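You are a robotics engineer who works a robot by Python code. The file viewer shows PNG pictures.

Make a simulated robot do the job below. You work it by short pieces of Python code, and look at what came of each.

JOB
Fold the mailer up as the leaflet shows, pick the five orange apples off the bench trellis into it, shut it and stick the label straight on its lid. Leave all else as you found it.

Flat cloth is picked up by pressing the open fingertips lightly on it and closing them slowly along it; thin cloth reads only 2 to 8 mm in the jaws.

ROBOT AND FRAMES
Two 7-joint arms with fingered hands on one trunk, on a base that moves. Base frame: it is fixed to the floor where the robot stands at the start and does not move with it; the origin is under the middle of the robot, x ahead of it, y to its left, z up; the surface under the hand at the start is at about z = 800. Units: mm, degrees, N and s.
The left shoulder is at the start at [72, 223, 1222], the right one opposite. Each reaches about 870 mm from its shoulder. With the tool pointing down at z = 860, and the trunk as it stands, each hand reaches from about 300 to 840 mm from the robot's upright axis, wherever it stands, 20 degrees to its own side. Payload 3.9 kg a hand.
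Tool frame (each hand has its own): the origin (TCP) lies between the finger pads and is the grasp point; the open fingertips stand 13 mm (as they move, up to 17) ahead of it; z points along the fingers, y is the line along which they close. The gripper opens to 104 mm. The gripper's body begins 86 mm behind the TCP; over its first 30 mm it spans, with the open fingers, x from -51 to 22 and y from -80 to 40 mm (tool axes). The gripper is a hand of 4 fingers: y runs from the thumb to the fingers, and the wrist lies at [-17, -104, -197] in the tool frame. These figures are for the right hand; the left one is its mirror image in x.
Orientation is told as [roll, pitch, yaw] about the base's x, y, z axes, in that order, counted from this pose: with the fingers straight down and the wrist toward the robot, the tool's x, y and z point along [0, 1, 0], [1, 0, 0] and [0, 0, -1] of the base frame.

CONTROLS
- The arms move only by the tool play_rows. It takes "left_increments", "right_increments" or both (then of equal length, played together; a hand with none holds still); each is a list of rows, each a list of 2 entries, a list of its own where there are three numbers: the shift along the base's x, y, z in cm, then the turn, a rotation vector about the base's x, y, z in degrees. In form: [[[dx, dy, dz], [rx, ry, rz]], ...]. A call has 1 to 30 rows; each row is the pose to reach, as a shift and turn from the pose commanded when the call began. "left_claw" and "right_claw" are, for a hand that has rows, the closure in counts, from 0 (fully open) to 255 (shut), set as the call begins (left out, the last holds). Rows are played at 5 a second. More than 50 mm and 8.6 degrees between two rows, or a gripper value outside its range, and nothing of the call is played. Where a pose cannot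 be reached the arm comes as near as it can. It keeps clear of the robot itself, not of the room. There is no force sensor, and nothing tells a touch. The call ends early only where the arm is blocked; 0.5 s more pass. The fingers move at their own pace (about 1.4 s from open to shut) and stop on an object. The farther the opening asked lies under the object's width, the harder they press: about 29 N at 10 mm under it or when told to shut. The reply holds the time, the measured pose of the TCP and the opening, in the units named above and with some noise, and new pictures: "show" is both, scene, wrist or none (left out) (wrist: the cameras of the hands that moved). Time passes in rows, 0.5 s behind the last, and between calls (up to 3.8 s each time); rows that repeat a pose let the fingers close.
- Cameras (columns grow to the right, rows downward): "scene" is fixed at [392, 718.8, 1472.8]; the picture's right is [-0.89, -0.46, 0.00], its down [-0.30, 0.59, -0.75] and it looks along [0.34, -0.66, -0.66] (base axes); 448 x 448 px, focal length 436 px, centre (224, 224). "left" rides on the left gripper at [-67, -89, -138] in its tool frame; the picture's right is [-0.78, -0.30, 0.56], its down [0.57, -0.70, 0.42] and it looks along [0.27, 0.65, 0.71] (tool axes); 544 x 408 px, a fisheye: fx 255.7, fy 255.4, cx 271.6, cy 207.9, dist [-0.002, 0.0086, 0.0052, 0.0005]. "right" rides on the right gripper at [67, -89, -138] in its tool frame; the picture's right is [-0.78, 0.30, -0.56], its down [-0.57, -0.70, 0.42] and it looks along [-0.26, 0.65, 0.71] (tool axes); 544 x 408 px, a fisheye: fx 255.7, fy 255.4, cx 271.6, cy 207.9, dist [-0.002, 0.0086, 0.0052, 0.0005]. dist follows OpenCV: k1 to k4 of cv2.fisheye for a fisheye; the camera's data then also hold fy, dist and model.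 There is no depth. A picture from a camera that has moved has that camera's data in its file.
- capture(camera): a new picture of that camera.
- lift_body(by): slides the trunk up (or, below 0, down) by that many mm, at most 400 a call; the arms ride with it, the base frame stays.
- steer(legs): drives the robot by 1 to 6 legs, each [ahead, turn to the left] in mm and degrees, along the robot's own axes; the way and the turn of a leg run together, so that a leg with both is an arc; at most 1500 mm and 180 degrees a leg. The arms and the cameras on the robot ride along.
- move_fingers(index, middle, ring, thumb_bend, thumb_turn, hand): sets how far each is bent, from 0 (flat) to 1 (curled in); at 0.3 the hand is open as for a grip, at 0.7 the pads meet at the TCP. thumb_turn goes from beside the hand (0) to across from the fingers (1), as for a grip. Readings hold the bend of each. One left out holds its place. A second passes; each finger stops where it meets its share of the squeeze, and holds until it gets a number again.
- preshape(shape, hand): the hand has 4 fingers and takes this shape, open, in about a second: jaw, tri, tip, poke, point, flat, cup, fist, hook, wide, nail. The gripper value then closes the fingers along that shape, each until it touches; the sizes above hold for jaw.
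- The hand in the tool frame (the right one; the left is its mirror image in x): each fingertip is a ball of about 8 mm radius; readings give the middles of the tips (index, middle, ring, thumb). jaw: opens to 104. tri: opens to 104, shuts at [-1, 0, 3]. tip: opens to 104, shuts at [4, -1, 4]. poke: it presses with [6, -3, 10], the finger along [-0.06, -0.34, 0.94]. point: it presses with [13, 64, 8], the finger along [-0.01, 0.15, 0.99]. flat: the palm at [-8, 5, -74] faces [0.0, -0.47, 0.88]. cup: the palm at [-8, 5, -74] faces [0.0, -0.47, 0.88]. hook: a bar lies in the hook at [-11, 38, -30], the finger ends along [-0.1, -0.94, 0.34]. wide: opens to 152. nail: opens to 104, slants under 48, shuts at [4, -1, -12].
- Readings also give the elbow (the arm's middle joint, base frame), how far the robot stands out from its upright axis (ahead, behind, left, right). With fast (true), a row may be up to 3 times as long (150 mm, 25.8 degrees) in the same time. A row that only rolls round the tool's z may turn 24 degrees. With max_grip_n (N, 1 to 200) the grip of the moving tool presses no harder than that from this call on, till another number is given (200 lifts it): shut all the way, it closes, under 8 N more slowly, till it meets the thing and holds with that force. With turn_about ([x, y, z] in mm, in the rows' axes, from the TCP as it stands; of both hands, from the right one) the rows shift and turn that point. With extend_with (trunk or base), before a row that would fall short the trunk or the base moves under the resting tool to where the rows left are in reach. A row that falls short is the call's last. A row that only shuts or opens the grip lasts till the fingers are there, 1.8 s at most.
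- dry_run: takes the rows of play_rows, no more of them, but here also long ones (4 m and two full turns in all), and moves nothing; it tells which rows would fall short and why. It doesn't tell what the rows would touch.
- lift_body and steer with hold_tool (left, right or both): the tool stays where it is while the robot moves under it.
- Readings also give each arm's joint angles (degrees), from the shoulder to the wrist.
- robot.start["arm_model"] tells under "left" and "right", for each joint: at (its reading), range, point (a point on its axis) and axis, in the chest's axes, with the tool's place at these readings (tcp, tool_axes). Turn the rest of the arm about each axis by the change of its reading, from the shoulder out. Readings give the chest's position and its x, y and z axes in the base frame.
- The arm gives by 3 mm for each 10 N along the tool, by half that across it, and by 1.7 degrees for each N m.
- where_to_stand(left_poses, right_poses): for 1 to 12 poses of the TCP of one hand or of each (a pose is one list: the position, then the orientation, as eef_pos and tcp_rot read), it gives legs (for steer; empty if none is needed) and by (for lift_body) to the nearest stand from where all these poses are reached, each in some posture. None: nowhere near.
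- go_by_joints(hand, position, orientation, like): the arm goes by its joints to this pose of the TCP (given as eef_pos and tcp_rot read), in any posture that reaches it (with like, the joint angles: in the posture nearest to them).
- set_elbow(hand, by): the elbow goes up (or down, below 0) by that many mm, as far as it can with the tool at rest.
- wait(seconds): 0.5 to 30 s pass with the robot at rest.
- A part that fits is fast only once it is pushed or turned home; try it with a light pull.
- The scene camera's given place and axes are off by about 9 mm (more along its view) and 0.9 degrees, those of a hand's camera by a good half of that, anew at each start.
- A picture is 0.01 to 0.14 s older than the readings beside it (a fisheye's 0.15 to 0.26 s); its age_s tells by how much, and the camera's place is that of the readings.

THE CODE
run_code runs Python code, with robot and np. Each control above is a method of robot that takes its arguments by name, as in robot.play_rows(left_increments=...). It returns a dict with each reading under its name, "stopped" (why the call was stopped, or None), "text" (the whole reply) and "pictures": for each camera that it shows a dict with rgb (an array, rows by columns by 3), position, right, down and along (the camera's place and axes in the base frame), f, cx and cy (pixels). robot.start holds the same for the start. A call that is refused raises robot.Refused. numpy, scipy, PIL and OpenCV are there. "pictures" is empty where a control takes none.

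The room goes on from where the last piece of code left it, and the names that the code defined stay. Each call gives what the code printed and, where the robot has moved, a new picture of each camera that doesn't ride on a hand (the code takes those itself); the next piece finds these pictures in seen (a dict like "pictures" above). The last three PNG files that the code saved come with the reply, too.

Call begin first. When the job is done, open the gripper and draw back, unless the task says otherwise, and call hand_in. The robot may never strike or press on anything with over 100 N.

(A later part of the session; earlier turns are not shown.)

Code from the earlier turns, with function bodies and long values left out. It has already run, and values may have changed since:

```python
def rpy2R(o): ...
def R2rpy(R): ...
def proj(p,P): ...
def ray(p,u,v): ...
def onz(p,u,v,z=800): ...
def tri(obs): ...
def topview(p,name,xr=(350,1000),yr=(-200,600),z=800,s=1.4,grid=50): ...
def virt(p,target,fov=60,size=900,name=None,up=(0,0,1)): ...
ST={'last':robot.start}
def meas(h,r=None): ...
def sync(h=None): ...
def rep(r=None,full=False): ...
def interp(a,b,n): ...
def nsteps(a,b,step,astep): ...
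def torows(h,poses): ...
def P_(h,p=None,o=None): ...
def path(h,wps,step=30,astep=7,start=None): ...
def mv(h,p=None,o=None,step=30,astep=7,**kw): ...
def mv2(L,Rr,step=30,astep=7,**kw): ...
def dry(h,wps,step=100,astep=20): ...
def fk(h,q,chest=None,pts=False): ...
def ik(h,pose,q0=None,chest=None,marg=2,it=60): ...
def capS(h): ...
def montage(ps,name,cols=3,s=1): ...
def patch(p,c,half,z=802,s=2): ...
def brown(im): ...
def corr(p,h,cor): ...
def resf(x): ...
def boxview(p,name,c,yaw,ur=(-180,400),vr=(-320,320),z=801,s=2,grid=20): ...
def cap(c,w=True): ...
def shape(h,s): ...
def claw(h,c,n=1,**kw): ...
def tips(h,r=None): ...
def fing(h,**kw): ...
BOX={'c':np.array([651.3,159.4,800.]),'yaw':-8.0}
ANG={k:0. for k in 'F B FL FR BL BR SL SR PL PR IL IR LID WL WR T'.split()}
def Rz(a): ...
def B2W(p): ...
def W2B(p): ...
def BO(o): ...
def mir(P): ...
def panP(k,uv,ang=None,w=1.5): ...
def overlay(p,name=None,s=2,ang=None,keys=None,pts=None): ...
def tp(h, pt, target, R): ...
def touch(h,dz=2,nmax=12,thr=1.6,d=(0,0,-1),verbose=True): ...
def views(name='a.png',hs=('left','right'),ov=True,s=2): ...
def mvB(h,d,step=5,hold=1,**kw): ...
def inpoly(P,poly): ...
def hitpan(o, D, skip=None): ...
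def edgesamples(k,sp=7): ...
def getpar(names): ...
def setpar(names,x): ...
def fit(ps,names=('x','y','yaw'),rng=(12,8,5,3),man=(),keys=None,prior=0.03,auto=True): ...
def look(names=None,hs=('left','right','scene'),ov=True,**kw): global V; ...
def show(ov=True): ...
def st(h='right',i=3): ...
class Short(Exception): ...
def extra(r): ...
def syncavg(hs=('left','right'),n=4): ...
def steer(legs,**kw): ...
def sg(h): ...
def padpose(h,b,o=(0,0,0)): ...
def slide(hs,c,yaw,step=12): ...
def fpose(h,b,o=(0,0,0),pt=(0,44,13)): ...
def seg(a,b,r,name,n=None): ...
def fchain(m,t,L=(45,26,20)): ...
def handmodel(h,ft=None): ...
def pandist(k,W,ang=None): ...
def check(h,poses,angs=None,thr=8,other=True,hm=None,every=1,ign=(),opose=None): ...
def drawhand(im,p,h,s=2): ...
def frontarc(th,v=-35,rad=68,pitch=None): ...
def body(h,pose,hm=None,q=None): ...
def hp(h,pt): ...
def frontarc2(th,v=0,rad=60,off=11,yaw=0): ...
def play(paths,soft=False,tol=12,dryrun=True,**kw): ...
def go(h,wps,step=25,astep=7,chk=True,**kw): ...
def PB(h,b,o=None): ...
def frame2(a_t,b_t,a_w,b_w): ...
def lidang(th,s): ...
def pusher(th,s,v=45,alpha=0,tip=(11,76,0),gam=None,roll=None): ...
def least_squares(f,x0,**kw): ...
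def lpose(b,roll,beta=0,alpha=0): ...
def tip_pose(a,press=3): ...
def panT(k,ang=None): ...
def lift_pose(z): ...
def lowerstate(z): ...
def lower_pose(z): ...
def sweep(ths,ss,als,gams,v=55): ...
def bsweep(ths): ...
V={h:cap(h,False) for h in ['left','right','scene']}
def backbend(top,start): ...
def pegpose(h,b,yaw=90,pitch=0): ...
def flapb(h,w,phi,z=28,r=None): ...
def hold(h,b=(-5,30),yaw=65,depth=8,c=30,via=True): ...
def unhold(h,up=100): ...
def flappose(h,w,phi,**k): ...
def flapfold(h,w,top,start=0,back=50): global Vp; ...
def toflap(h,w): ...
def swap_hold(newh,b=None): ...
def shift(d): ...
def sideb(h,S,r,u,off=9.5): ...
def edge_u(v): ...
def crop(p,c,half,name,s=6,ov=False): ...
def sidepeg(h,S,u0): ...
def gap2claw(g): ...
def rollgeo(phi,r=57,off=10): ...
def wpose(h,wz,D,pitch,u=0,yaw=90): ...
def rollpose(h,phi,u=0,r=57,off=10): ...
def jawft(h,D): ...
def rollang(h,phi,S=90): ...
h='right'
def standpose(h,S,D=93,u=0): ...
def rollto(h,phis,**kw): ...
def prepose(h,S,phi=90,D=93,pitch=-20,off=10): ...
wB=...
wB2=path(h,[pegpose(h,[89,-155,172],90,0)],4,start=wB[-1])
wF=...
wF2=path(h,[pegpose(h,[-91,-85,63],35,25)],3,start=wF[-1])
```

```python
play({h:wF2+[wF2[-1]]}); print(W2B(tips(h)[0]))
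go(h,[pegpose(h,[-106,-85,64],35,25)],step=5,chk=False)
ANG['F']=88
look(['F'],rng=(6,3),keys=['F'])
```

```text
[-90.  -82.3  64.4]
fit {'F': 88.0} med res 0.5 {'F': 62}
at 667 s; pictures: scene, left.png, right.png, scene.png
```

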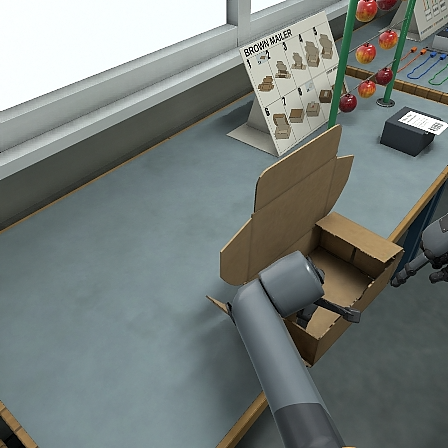

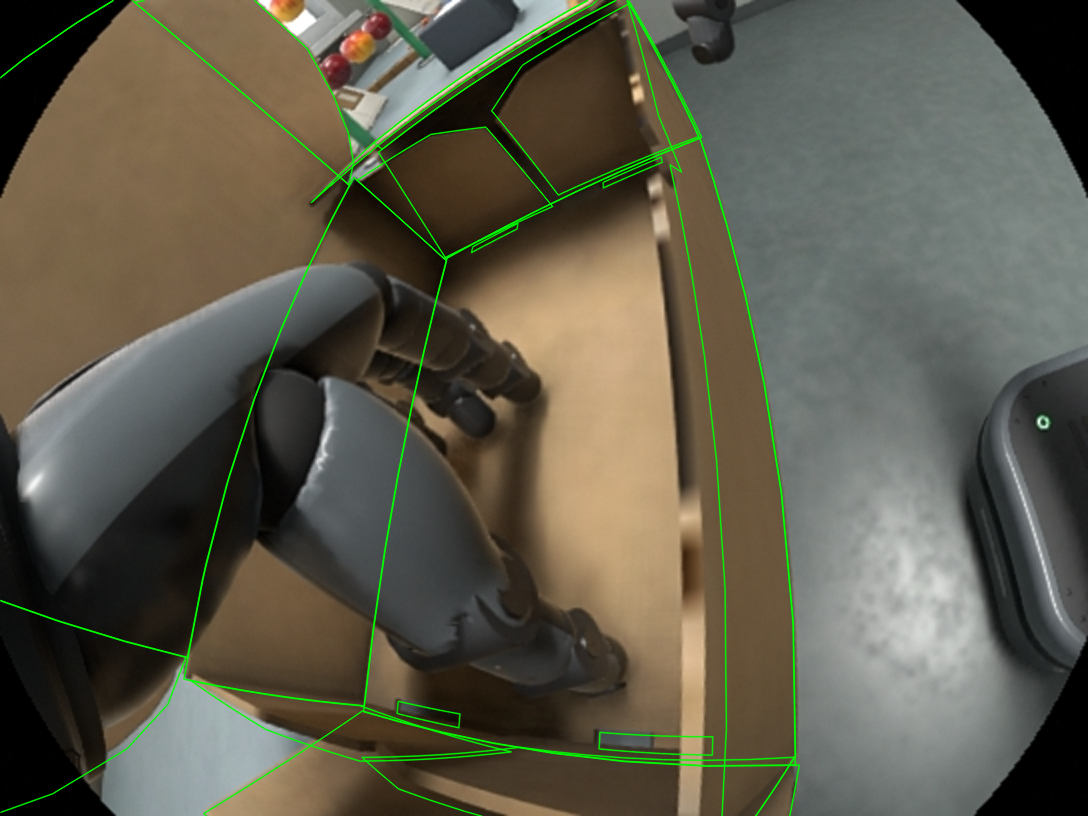

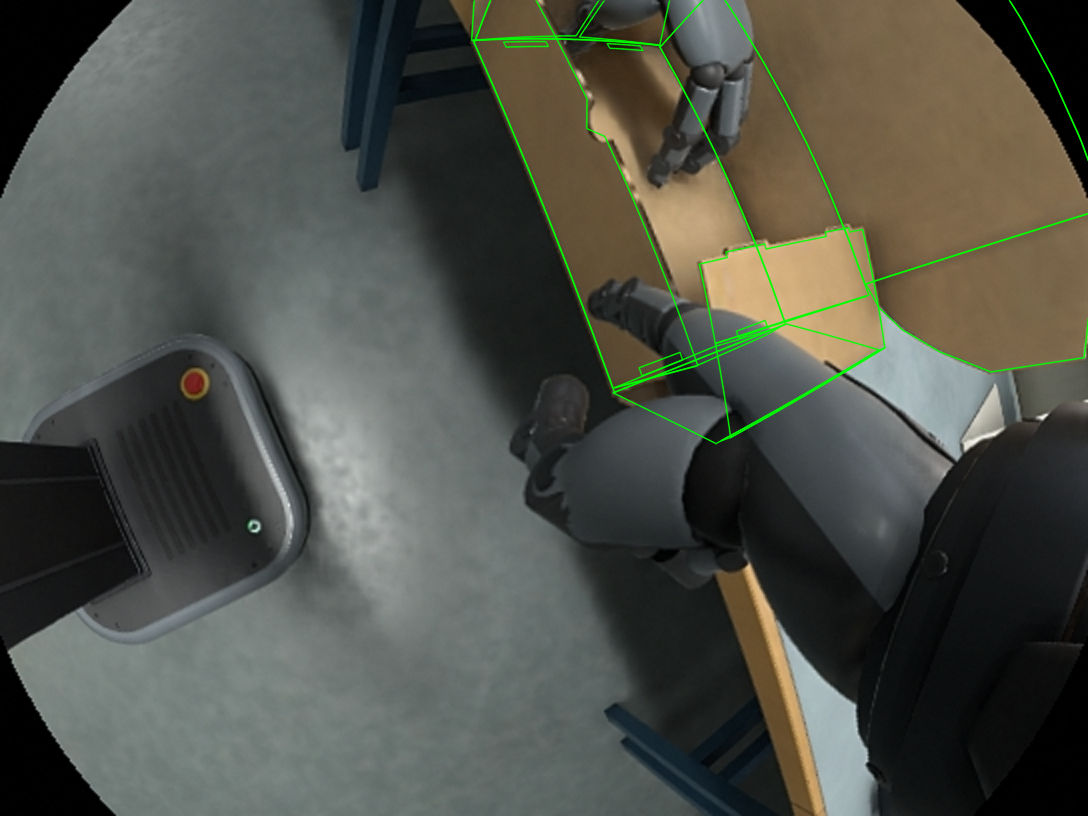

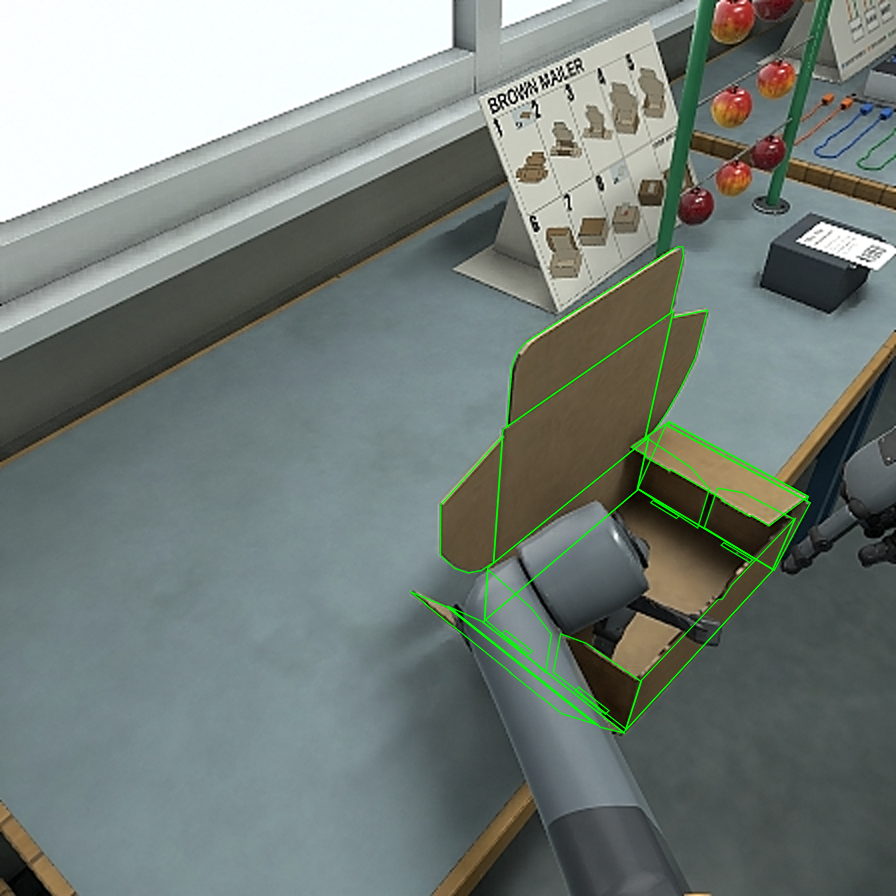

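```python
ANG['F']=90.5
go(h,[pegpose(h,[-120,-85,66],35,25),pegpose(h,[-110,-190,140],50,25),PB(h,[-30,-250,190],[0,0,70])],step=22)
shape(h,'jaw'); claw(h,gap2claw(93-16),2)
p0=prepose(h,58)
w=path(h,[(p0[0]+[0,0,40],p0[1]),p0],step=20); check(h,w)
w+=path(h,[prepose(h,S) for S in (66,74,82,90)],start=w[-1],step=8)
play({h:w})
rollto(h,[95,105,112,120,128,136,144])
look(hs=('right','left','scene'),ov=False); rep()
```

```text
check right 15 {'IK': (-5.5, 4)} q [  19.   40.    4.  119.   75. -100.  -29.]
check right 7 {} q [ 20.  37.  -7. 101.  93. -84. -58.]
95 D 77 mid [-62.  90.] want [62. 90.] th [-134.   64.] err [-1.6  0.6  0.4]
105 D 77 mid [-61.  79.] want [62. 80.] th [-139.   56.] err [-1.2  0.3  0.2]
112 D 75 mid [-61.  73.] want [63. 72.] th [-136.   55.] err [-1.4  0.4  0.8]
120 D 72 mid [-63.  63.] want [65. 64.] th [-136.   49.] err [-2.   0.6 -1. ]
128 D 68 mid [-66.  57.] want [68. 56.] th [-136.   47.] err [-1.6  0.4  1.1]
136 D 64 mid [-72.  50.] want [72. 49.] th [-130.   44.] err [-0.3 -0.3 -1. ]
144 D 58 mid [-77.  42.] want [77. 42.] th [-131.   41.] err [-2.   0.4 -0.4]
left [482.7 212.4 814.7] [  0.3  -0.7 -83.1] gap 89.5 err [ 0.7 -1.4  8.2] [-0.7 -0.4  0. ]
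right [428.3  65.4 845.1] [ 0.1 -2.7 72.1] gap 43.2 err [-1.7  0.9 -0.1] [0.3 0.  0.2]
t 682.5 base [-65.3, 294.8, -14.0] chest [-66.6, 293.9, 1189.4] stopped None
at 682 s; pictures: scene, right.png, left.png, scene.png
```

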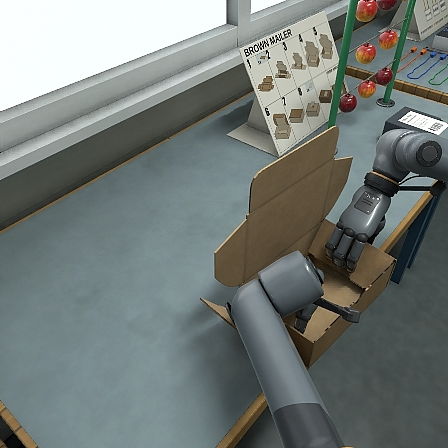

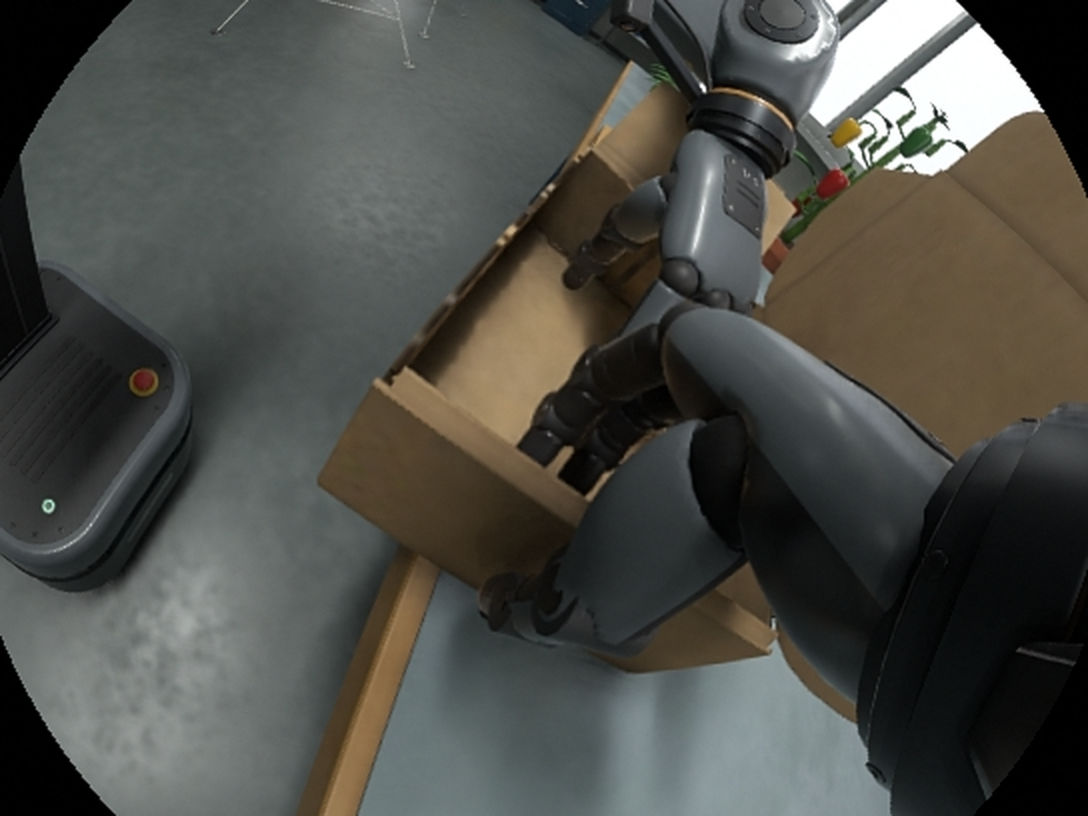

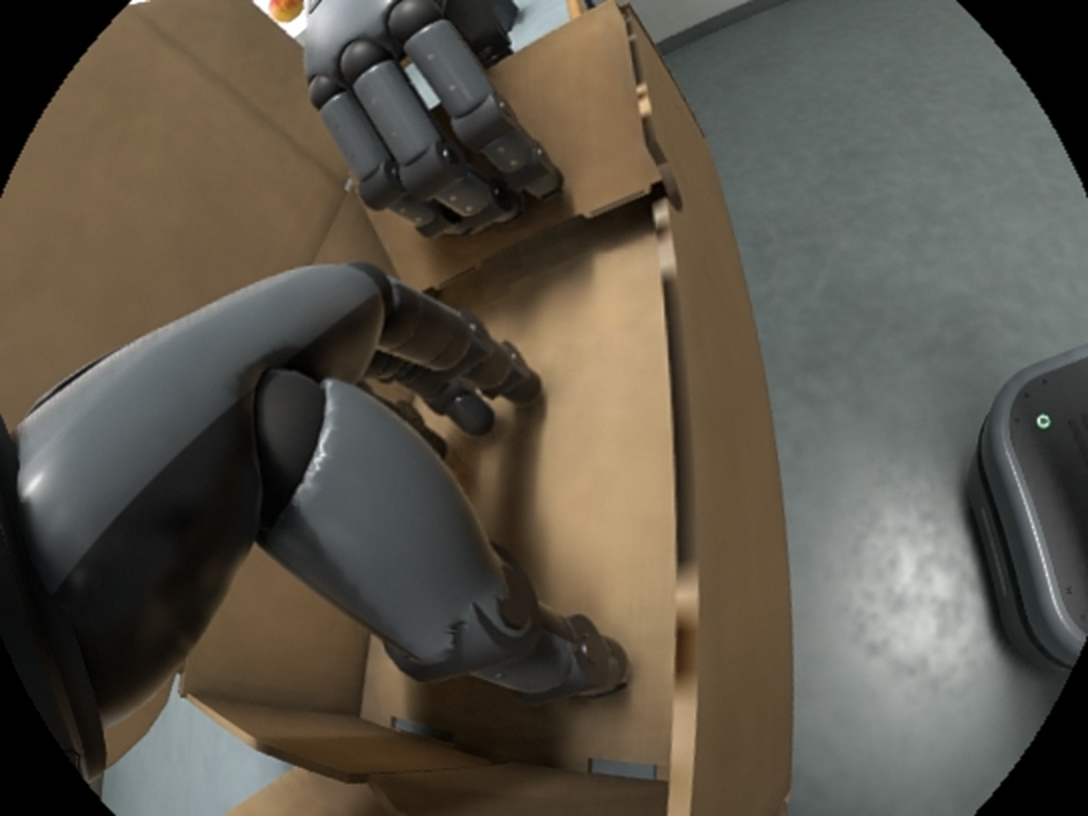

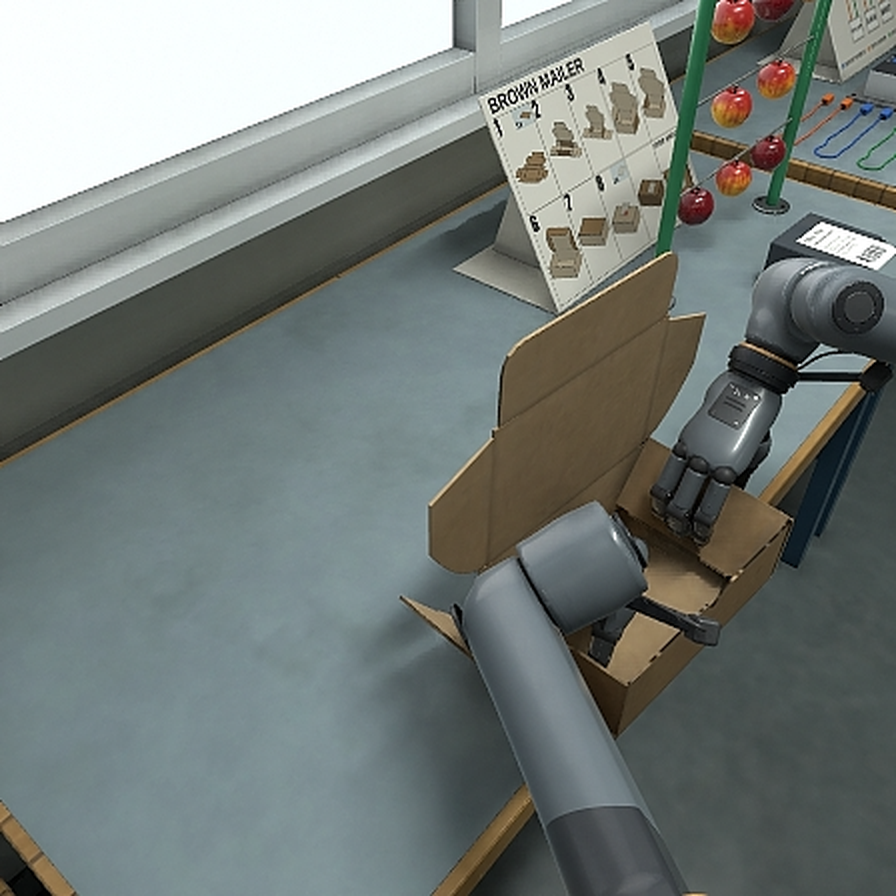

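```python
fit(list(V.values()),['x','y','yaw','B'],rng=(10,6,3),keys=['LID','T','WL','WR','F','base','SL','IL','B'],man=[(V['left'],'base',(-27,122),(590,775)),(V['right'],'SR',(-82.5,-125),(320,484)),(V['right'],'SR',(82.5,-125),(630,673))])
show()
```

```text
fit {'x': 475.7, 'y': 170.1, 'yaw': -19.1, 'B': 90.4} med res 0.48 {'LID': 4, 'T': 48, 'WL': 46, 'WR': 39, 'F': 73, 'base': 73, 'SL': 7, 'IL': 25, 'B': 2}
at 682 s; pictures: right.png, left.png, scene.png
```

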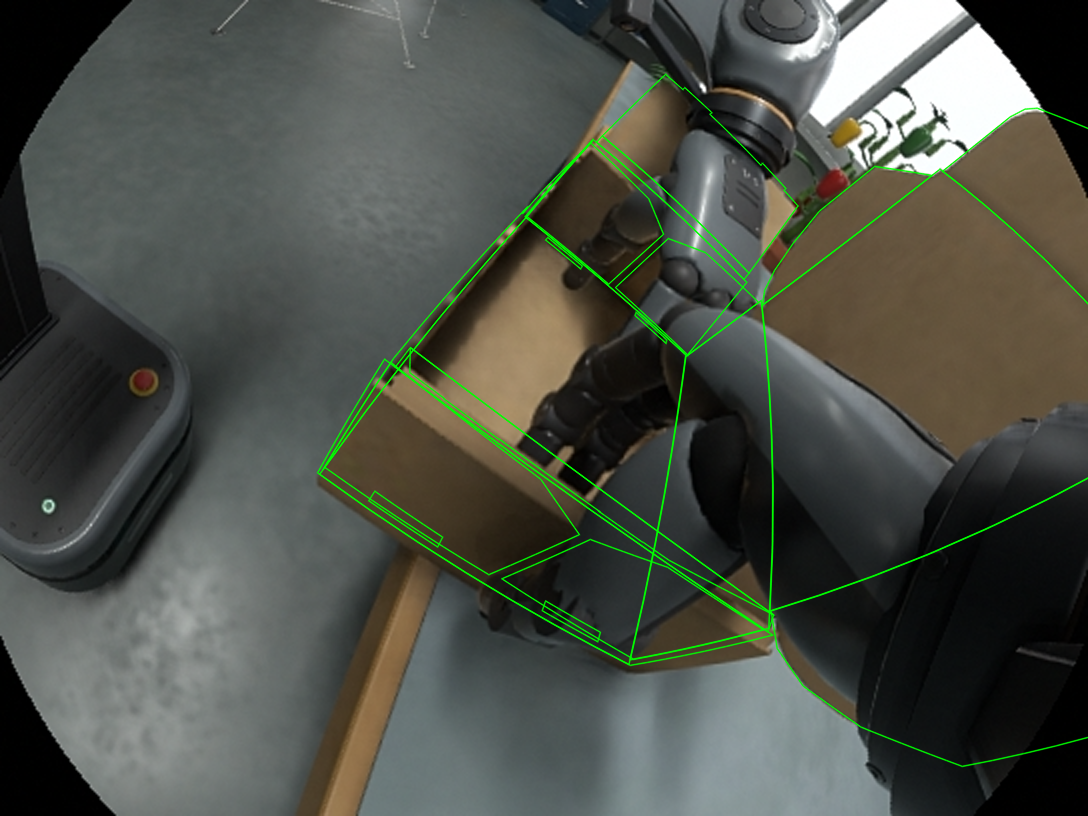

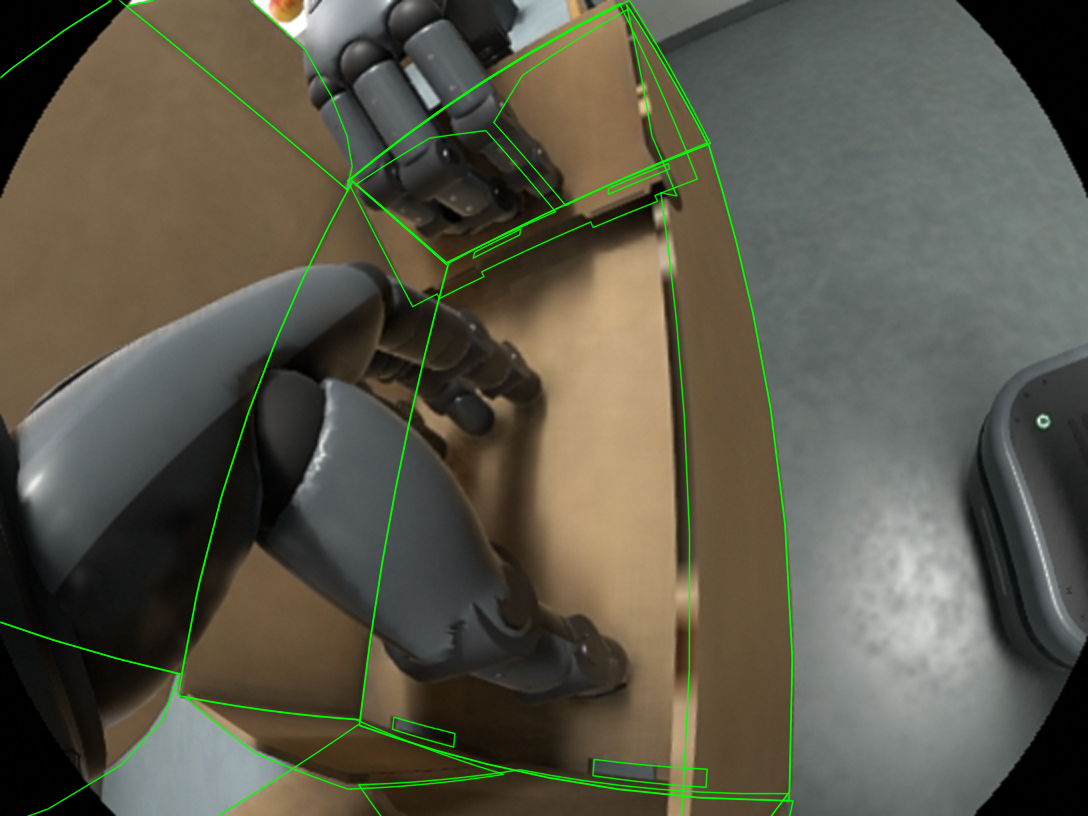

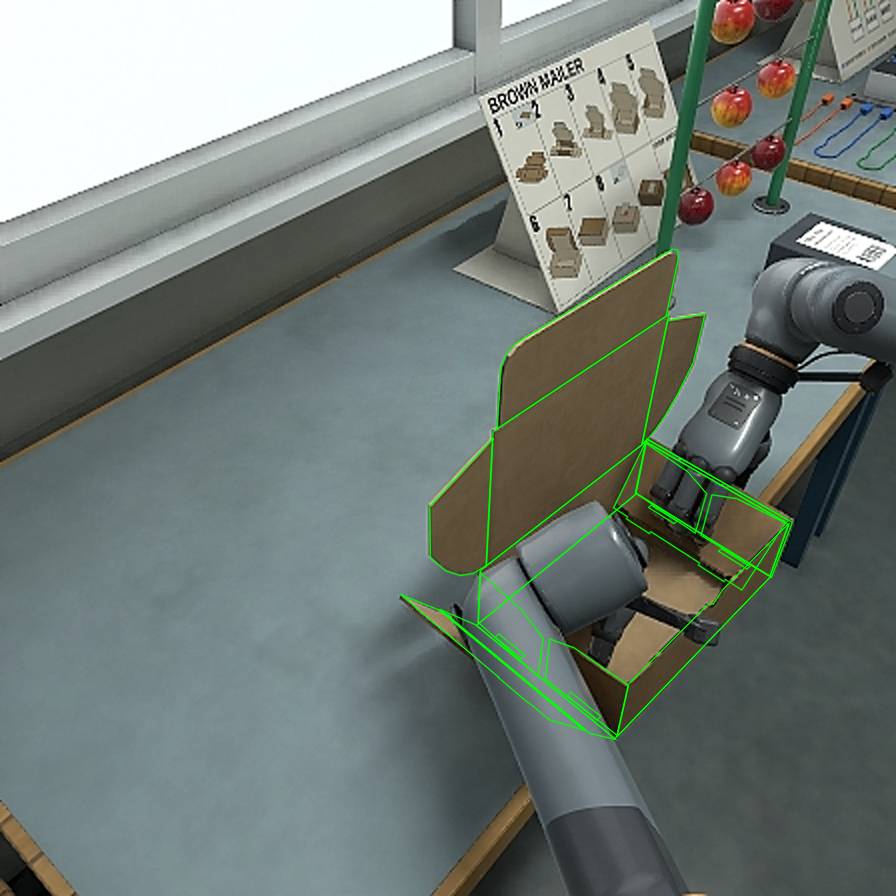

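```python
BOX['c']=BOX['c']+Rz(BOX['yaw'])@[0,-4,0]
rollto(h,[150,156,162,168])
look(hs=('right','left','scene'),ov=False); rep(full=True)
```

```text
150 D 54 mid [-80.  39.] want [81. 38.] th [-134.   39.] err [-0.   0.7 -0.2]
156 D 49 mid [-86.  33.] want [86. 34.] th [-131.   35.] err [-1.2  0.4 -0.8]
162 D 44 mid [-91.  32.] want [91. 30.] th [-132.   33.] err [-1.3  0.1  1. ]
168 D 39 mid [-99.  29.] want [96. 28.] th [-130.   31.] err [-1.2 -0.8  0.4]
left [482.4 211.6 813.7] [  0.3  -0.9 -83. ] gap 90.6 err [ 0.4 -2.2  7.2] [-0.9 -0.4  0.1]
   j [36.6, 40.5, -42.7, 80.3, -100.6, 56.2, 135.9] elb [283.4, 594.0, 1022.6] bend [0.34, 0.35, 0.35, 0.36, 0.98] tips [[-12.8, 53.9, 4.1], [11.4, 53.6, 3.7], [33.6, 53.5, 1.1], [-0.2, -51.5, 3.2]]
right [425.5  62.6 832.2] [ 0.  -0.1 70.8] gap 23.6 err [-0.6  2.   0.6] [ 0.1 -0.  -0.1]
   j [25.9, 34.2, -27.1, 101.5, 70.4, -79.6, -45.5] elb [67.0, -113.1, 981.6] bend [0.62, 0.62, 0.62, 0.61, 1.0] tips [[7.5, 18.1, 4.1], [-10.6, 19.2, 3.8], [-31.4, 19.2, -0.1], [-0.4, -17.5, 2.7]]
t 686.0 base [-65.3, 294.8, -14.0] chest [-66.7, 293.8, 1189.4] stopped None
at 686 s; pictures: scene, right.png, left.png, scene.png
```

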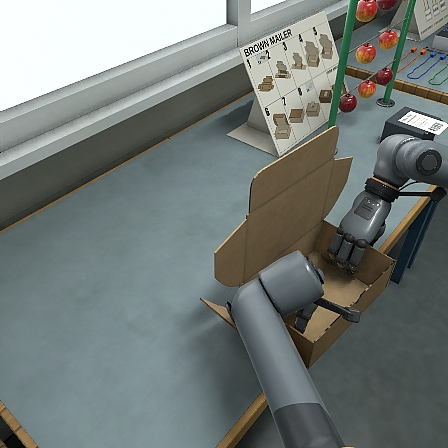

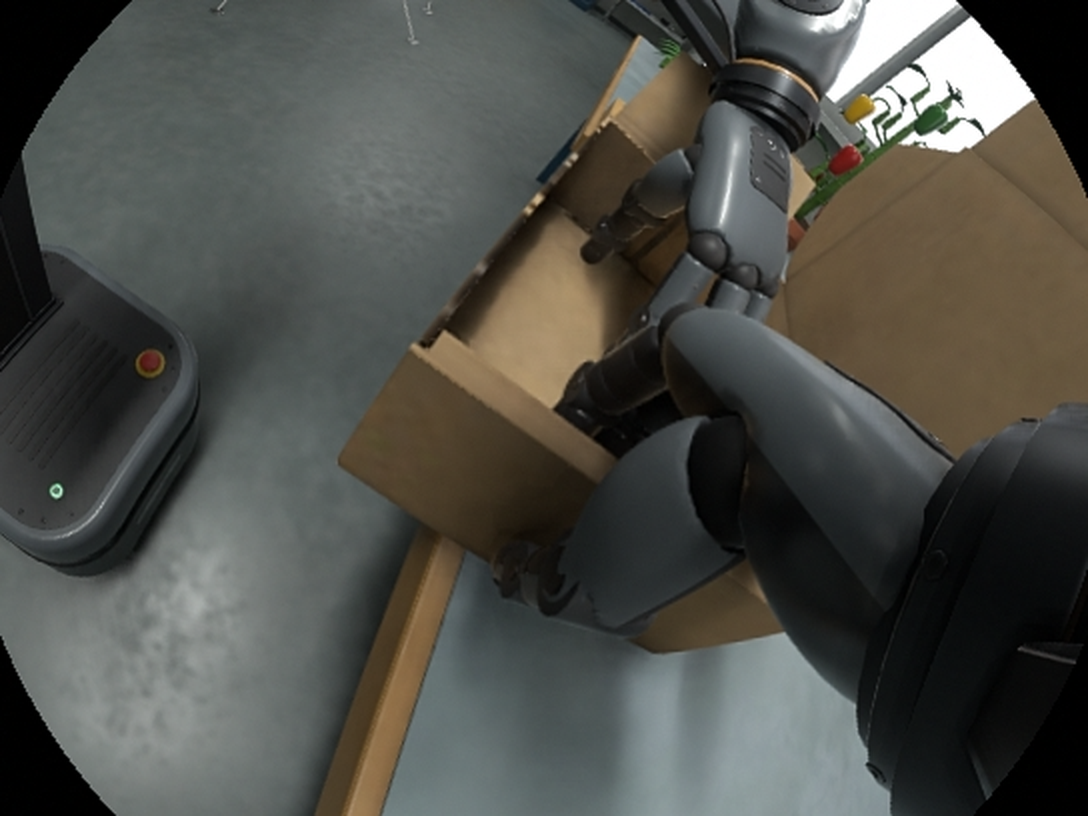

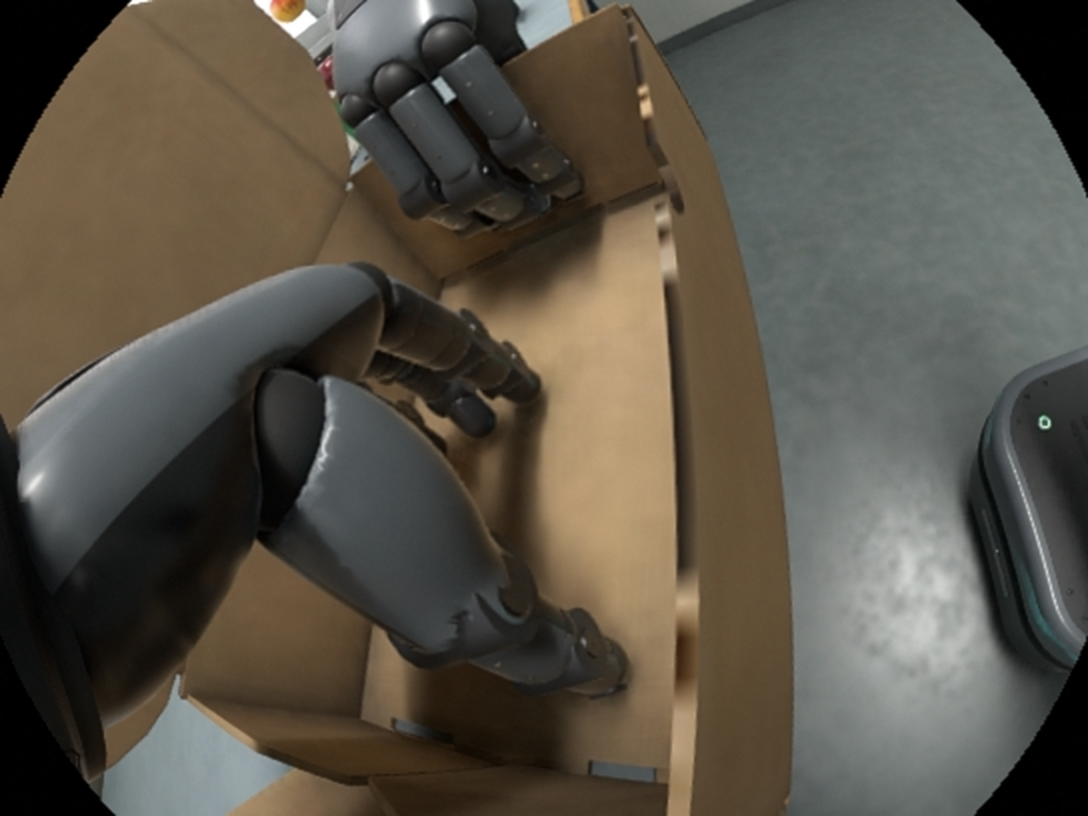

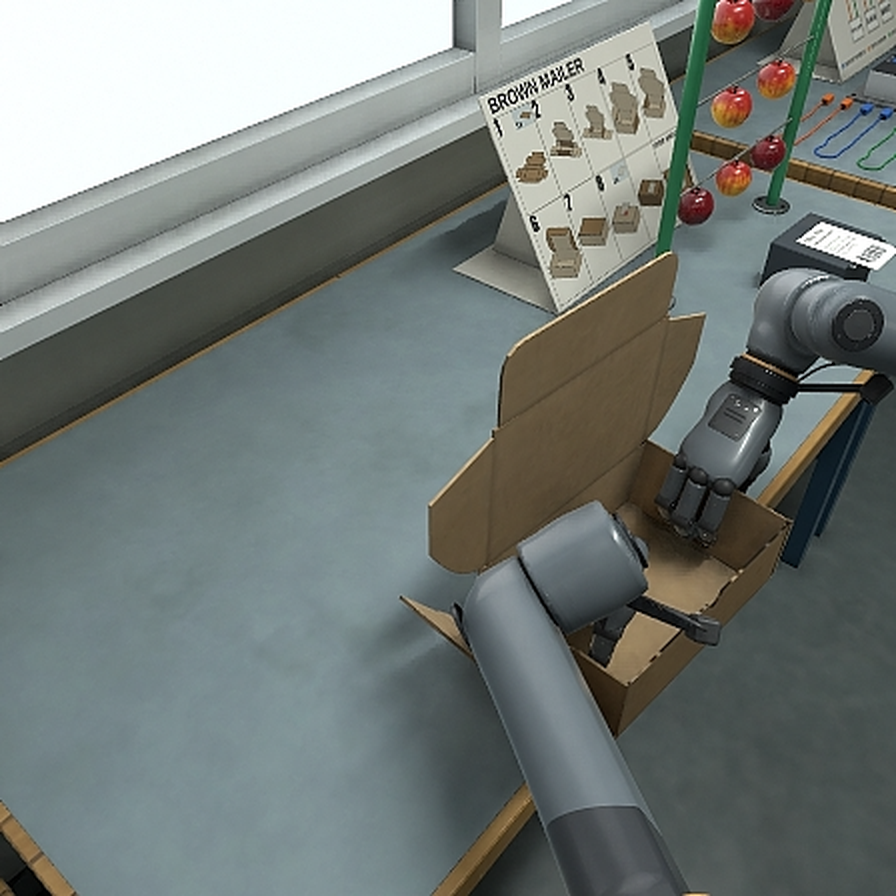

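```python
for phi,cl in ((174,218),(180,232)):
    ps,D=rollpose(h,phi); ps=(ps[0]+Rz(BOX['yaw'])@[0,1.5,0],ps[1])
    play({h:path(h,[ps],step=2)+[ps]},right_claw=cl)
    T=np.array([W2B(t) for t in tips(h)]); print(phi,np.round(T,1).tolist(),ST['last']['right_gripper_opening'] if 'right_gripper_opening' in ST['last'] else '')
    rep()
claw(h,255,4); rep(); print(np.round([W2B(t) for t in tips(h)],1).tolist())
look(hs=('right','left','scene'),ov=False)
```

```text
174 [[-20.7, -107.1, 25.5], [-1.6, -106.3, 25.4], [18.9, -101.7, 29.4], [-12.8, -129.7, 27.6]] 
left [482.4 211.2 813.7] [  0.5  -1.  -82.9] gap 90.4 err [ 0.4 -2.6  7.2] [-0.9 -0.6  0.2]
right [423.9  58.  828.7] [-0.1  0.  70.6] gap 13.9 err [-1.8 -1.3 -0.5] [-0.  -0.1 -0.3]
t 687.1 base [-65.3, 294.8, -14.0] chest [-67.4, 293.1, 1189.1] stopped None
180 [[-19.9, -109.3, 24.6], [-1.5, -108.1, 23.9], [19.1, -107.8, 28.3], [-12.9, -129.5, 27.0]] 
left [482.4 211.5 813.7] [  0.3  -0.9 -83. ] gap 90.5 err [ 0.4 -2.3  7.2] [-0.9 -0.4  0.1]
right [423.4  57.  827.2] [-0.1 -0.1 70.6] gap 12.2 err [-1.3  0.5 -0.3] [ 0.1 -0.1 -0.3]
t 688.3 base [-65.3, 294.8, -14.0] chest [-67.2, 293.2, 1189.1] stopped None
left [482.4 211.5 813.7] [  0.3  -0.9 -83. ] gap 90.7 err [ 0.4 -2.3  7.2] [-0.9 -0.4  0.1]
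right [423.3  57.1 827.1] [-0.1 -0.1 70.6] gap 9.9 err [-1.4  0.6 -0.4] [ 0.1 -0.1 -0.3]
t 689.2 base [-65.3, 294.8, -14.0] chest [-67.2, 293.2, 1189.1] stopped None
[[-20.0, -109.3, 24.5], [-1.1, -109.3, 24.4], [17.4, -107.7, 28.4], [-11.5, -129.0, 25.9]]
at 690 s; pictures: scene, right.png, left.png, scene.png
```

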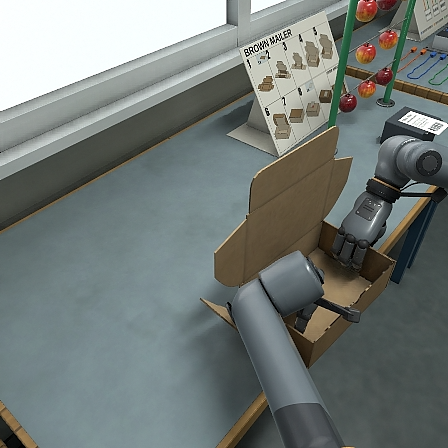

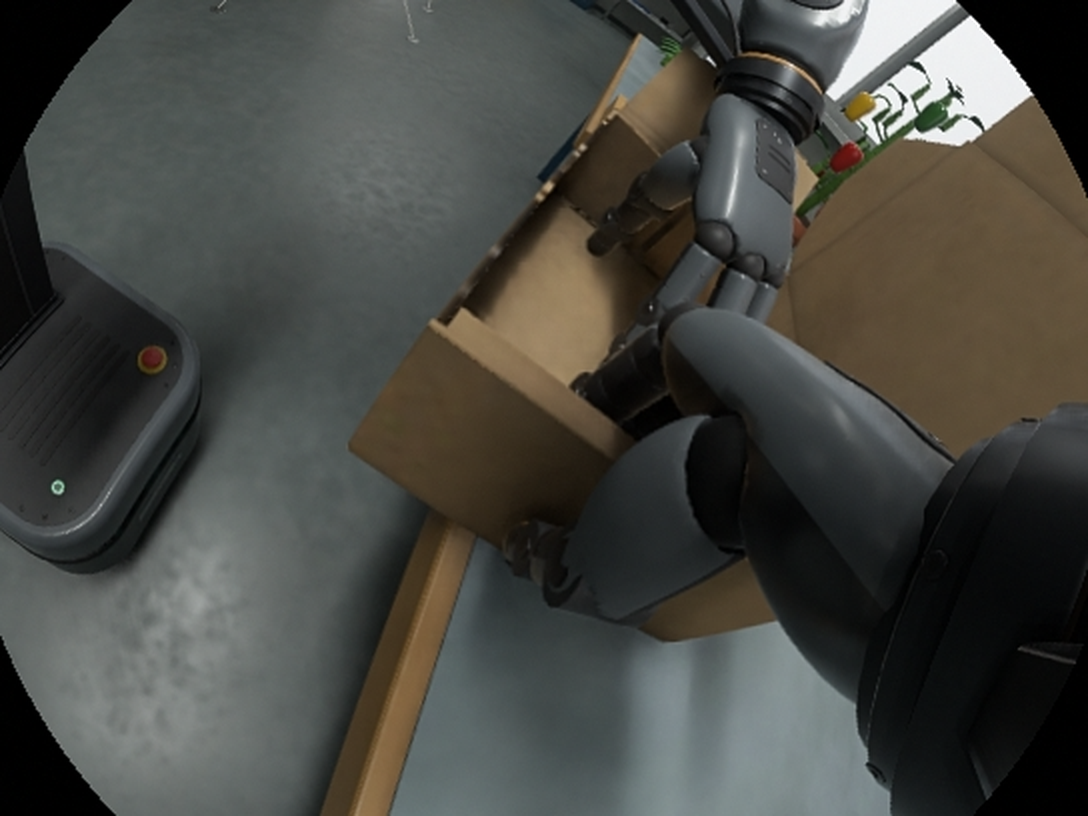

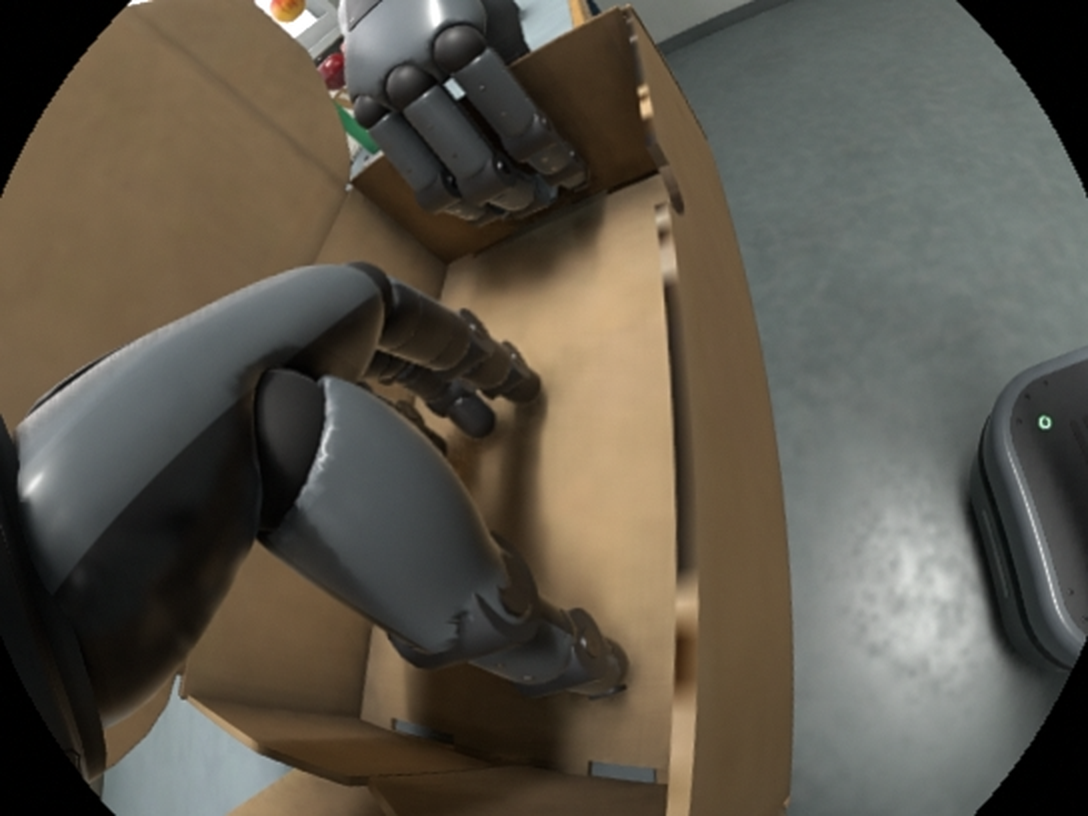

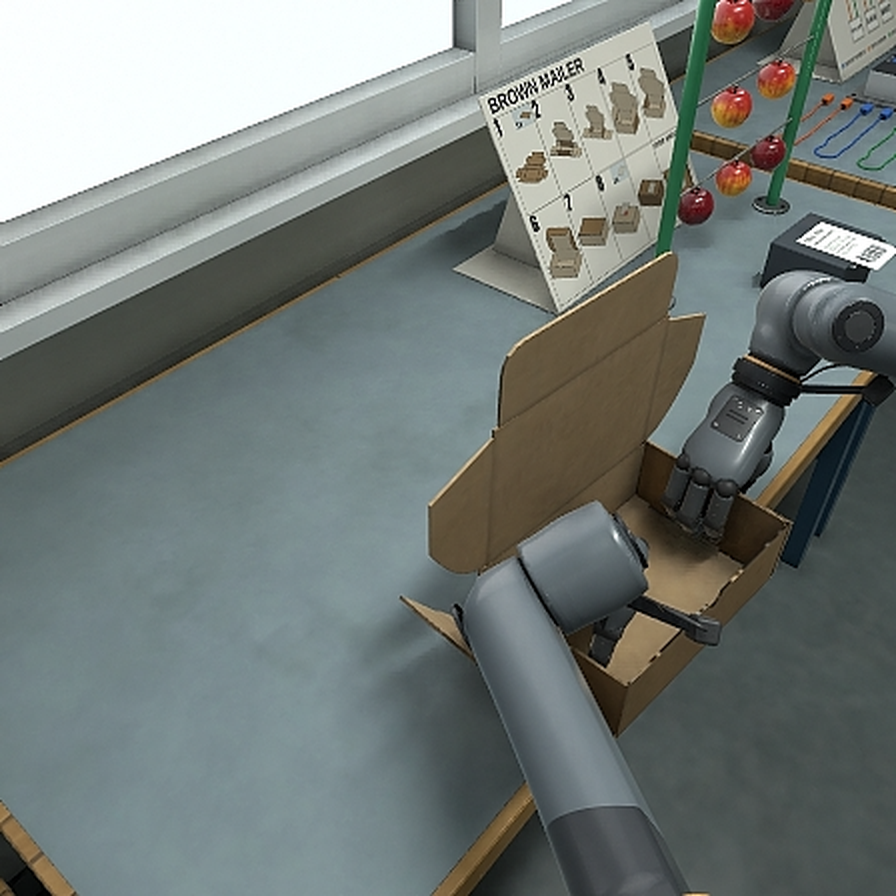

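```python
claw(h,200,2); claw(h,130,3)
robot.wait(seconds=1.5)
look(hs=('left','scene'),ov=False); rep()
crop(V['left'],(270,90),80,'right.png',s=6)
```

```text
left [482.4 211.7 813.8] [  0.3  -1.3 -83.3] gap 87.5 err [ 0.4 -2.1  7.3] [-1.3 -0.5 -0.2]
right [422.2  58.4 826.8] [ 0.  -0.1 70.7] gap 50.7 err [-2.5  1.9 -0.7] [ 0.1 -0.  -0.2]
t 694.8 base [-65.3, 294.8, -14.0] chest [-67.6, 293.4, 1190.2] stopped None
at 695 s; pictures: scene, left.png, scene.png, right.png
```

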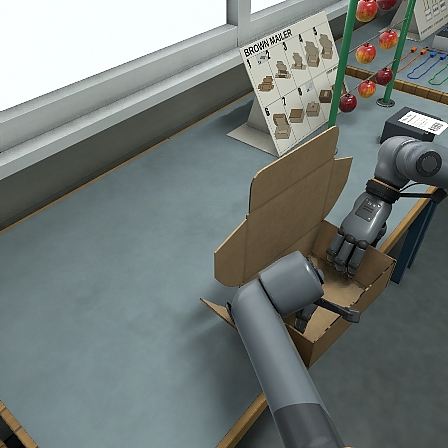

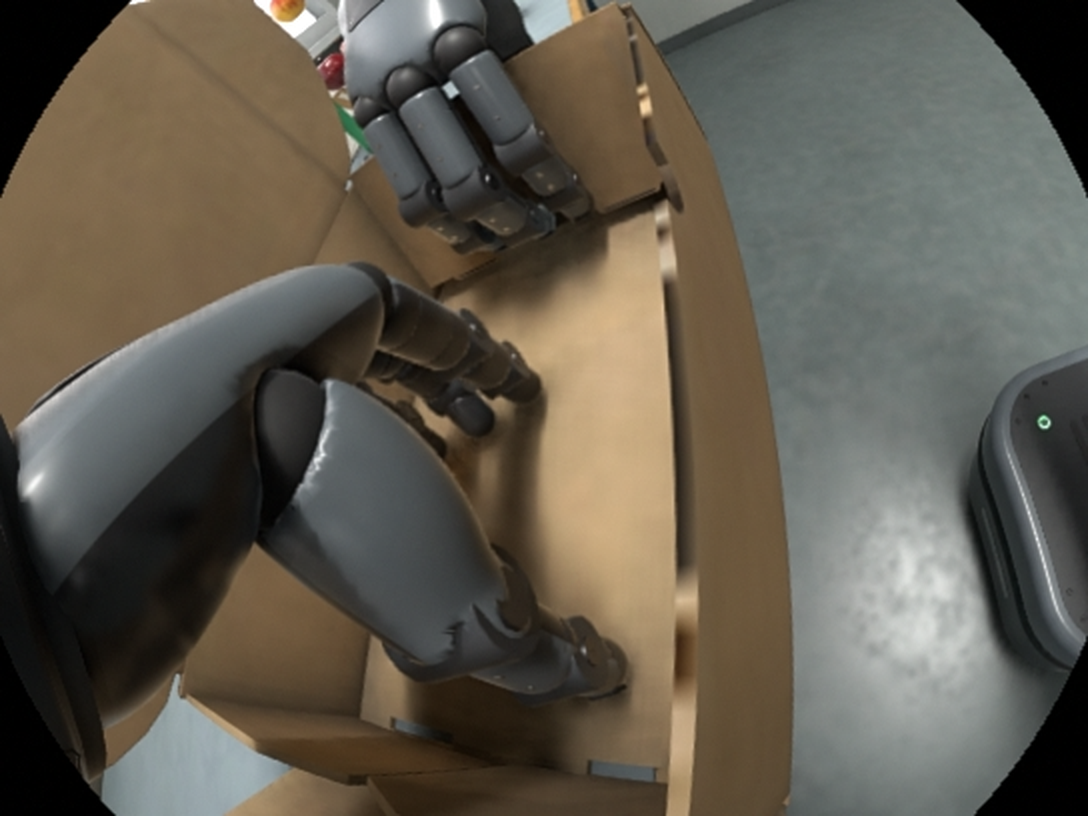

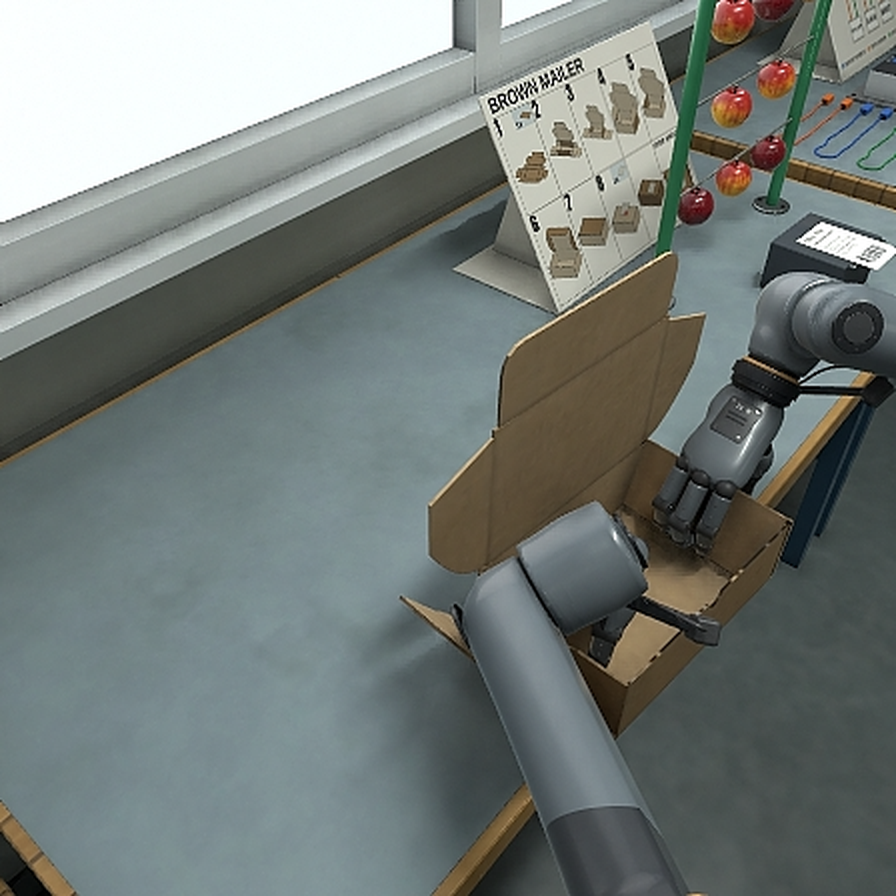

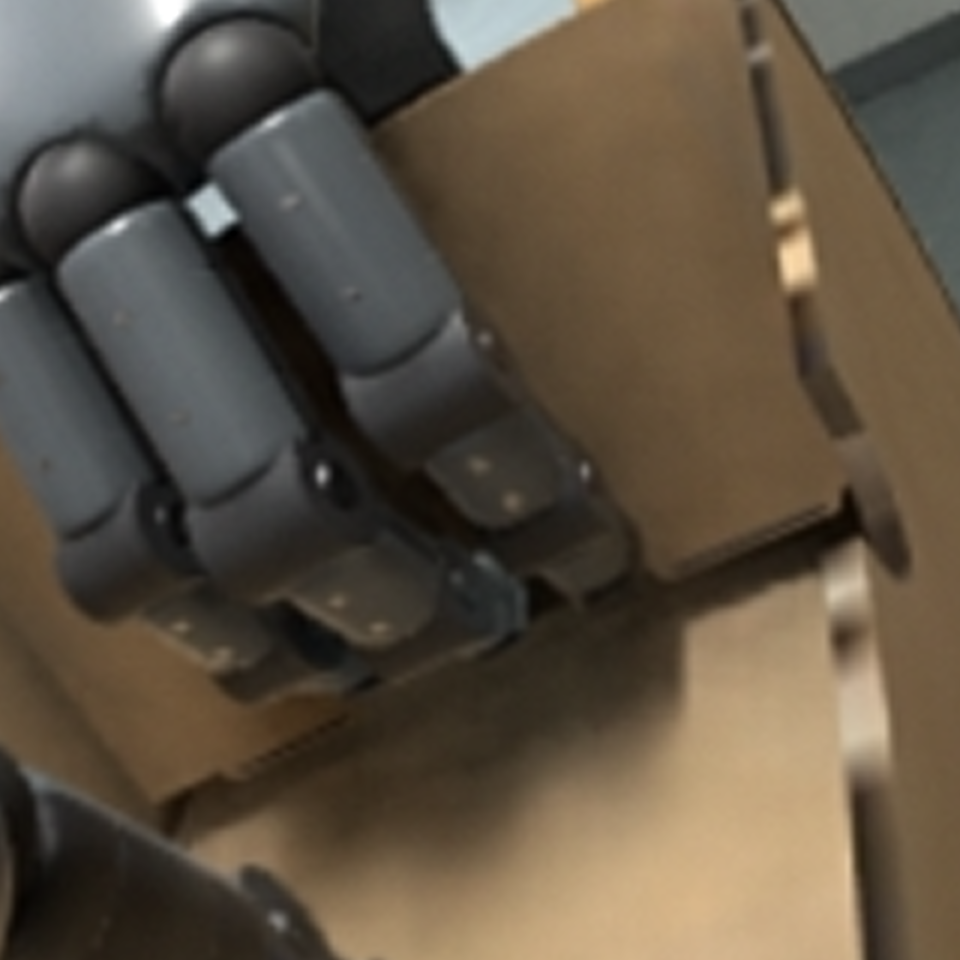

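```python
claw(h,200,3); claw(h,232,2); claw(h,255,4); rep(full=True)
Ls=[cap('left') for i in range(4)]
avg=dict(Ls[0]); avg['rgb']=np.clip(np.mean([p['rgb'].astype(float) for p in Ls],0)**0.8*255**0.2*1.1,0,255).astype(np.uint8)
crop(avg,(270,95),70,'a.png',s=8)
ANG.update(SR=90,PR=90,IR=90)
crop(avg,(270,95),70,'b.png',s=8,ov=True)
R=cap('right'); crop(R,(250,190),80,'c.png',s=7)
```

```text
left [482.4 211.5 813.6] [  0.2  -0.9 -83. ] gap 86.9 err [ 0.4 -2.3  7.1] [-0.9 -0.3  0.1]
   j [36.6, 40.5, -42.7, 80.3, -100.6, 56.1, 135.8] elb [279.6, 593.8, 1025.0] bend [0.34, 0.35, 0.35, 0.39, 0.98] tips [[-12.8, 53.9, 4.1], [11.4, 53.9, 3.1], [33.6, 53.5, 1.1], [0.2, -51.6, 2.4]]
right [423.2  56.9 826.4] [ 0.  -0.1 70.7] gap 8.1 err [-1.5  0.4 -1.1] [ 0.1 -0.  -0.2]
   j [25.3, 34.5, -27.0, 101.1, 70.6, -79.3, -46.5] elb [63.0, -114.5, 984.1] bend [0.7, 0.68, 0.68, 0.67, 1.0] tips [[8.0, 10.0, 2.3], [-10.8, 10.7, 2.6], [-29.3, 10.7, -0.3], [0.2, -9.6, 0.5]]
t 699.5 base [-65.3, 294.8, -14.0] chest [-67.7, 292.8, 1190.2] stopped None
at 702 s; pictures: scene, a.png, b.png, c.png
```

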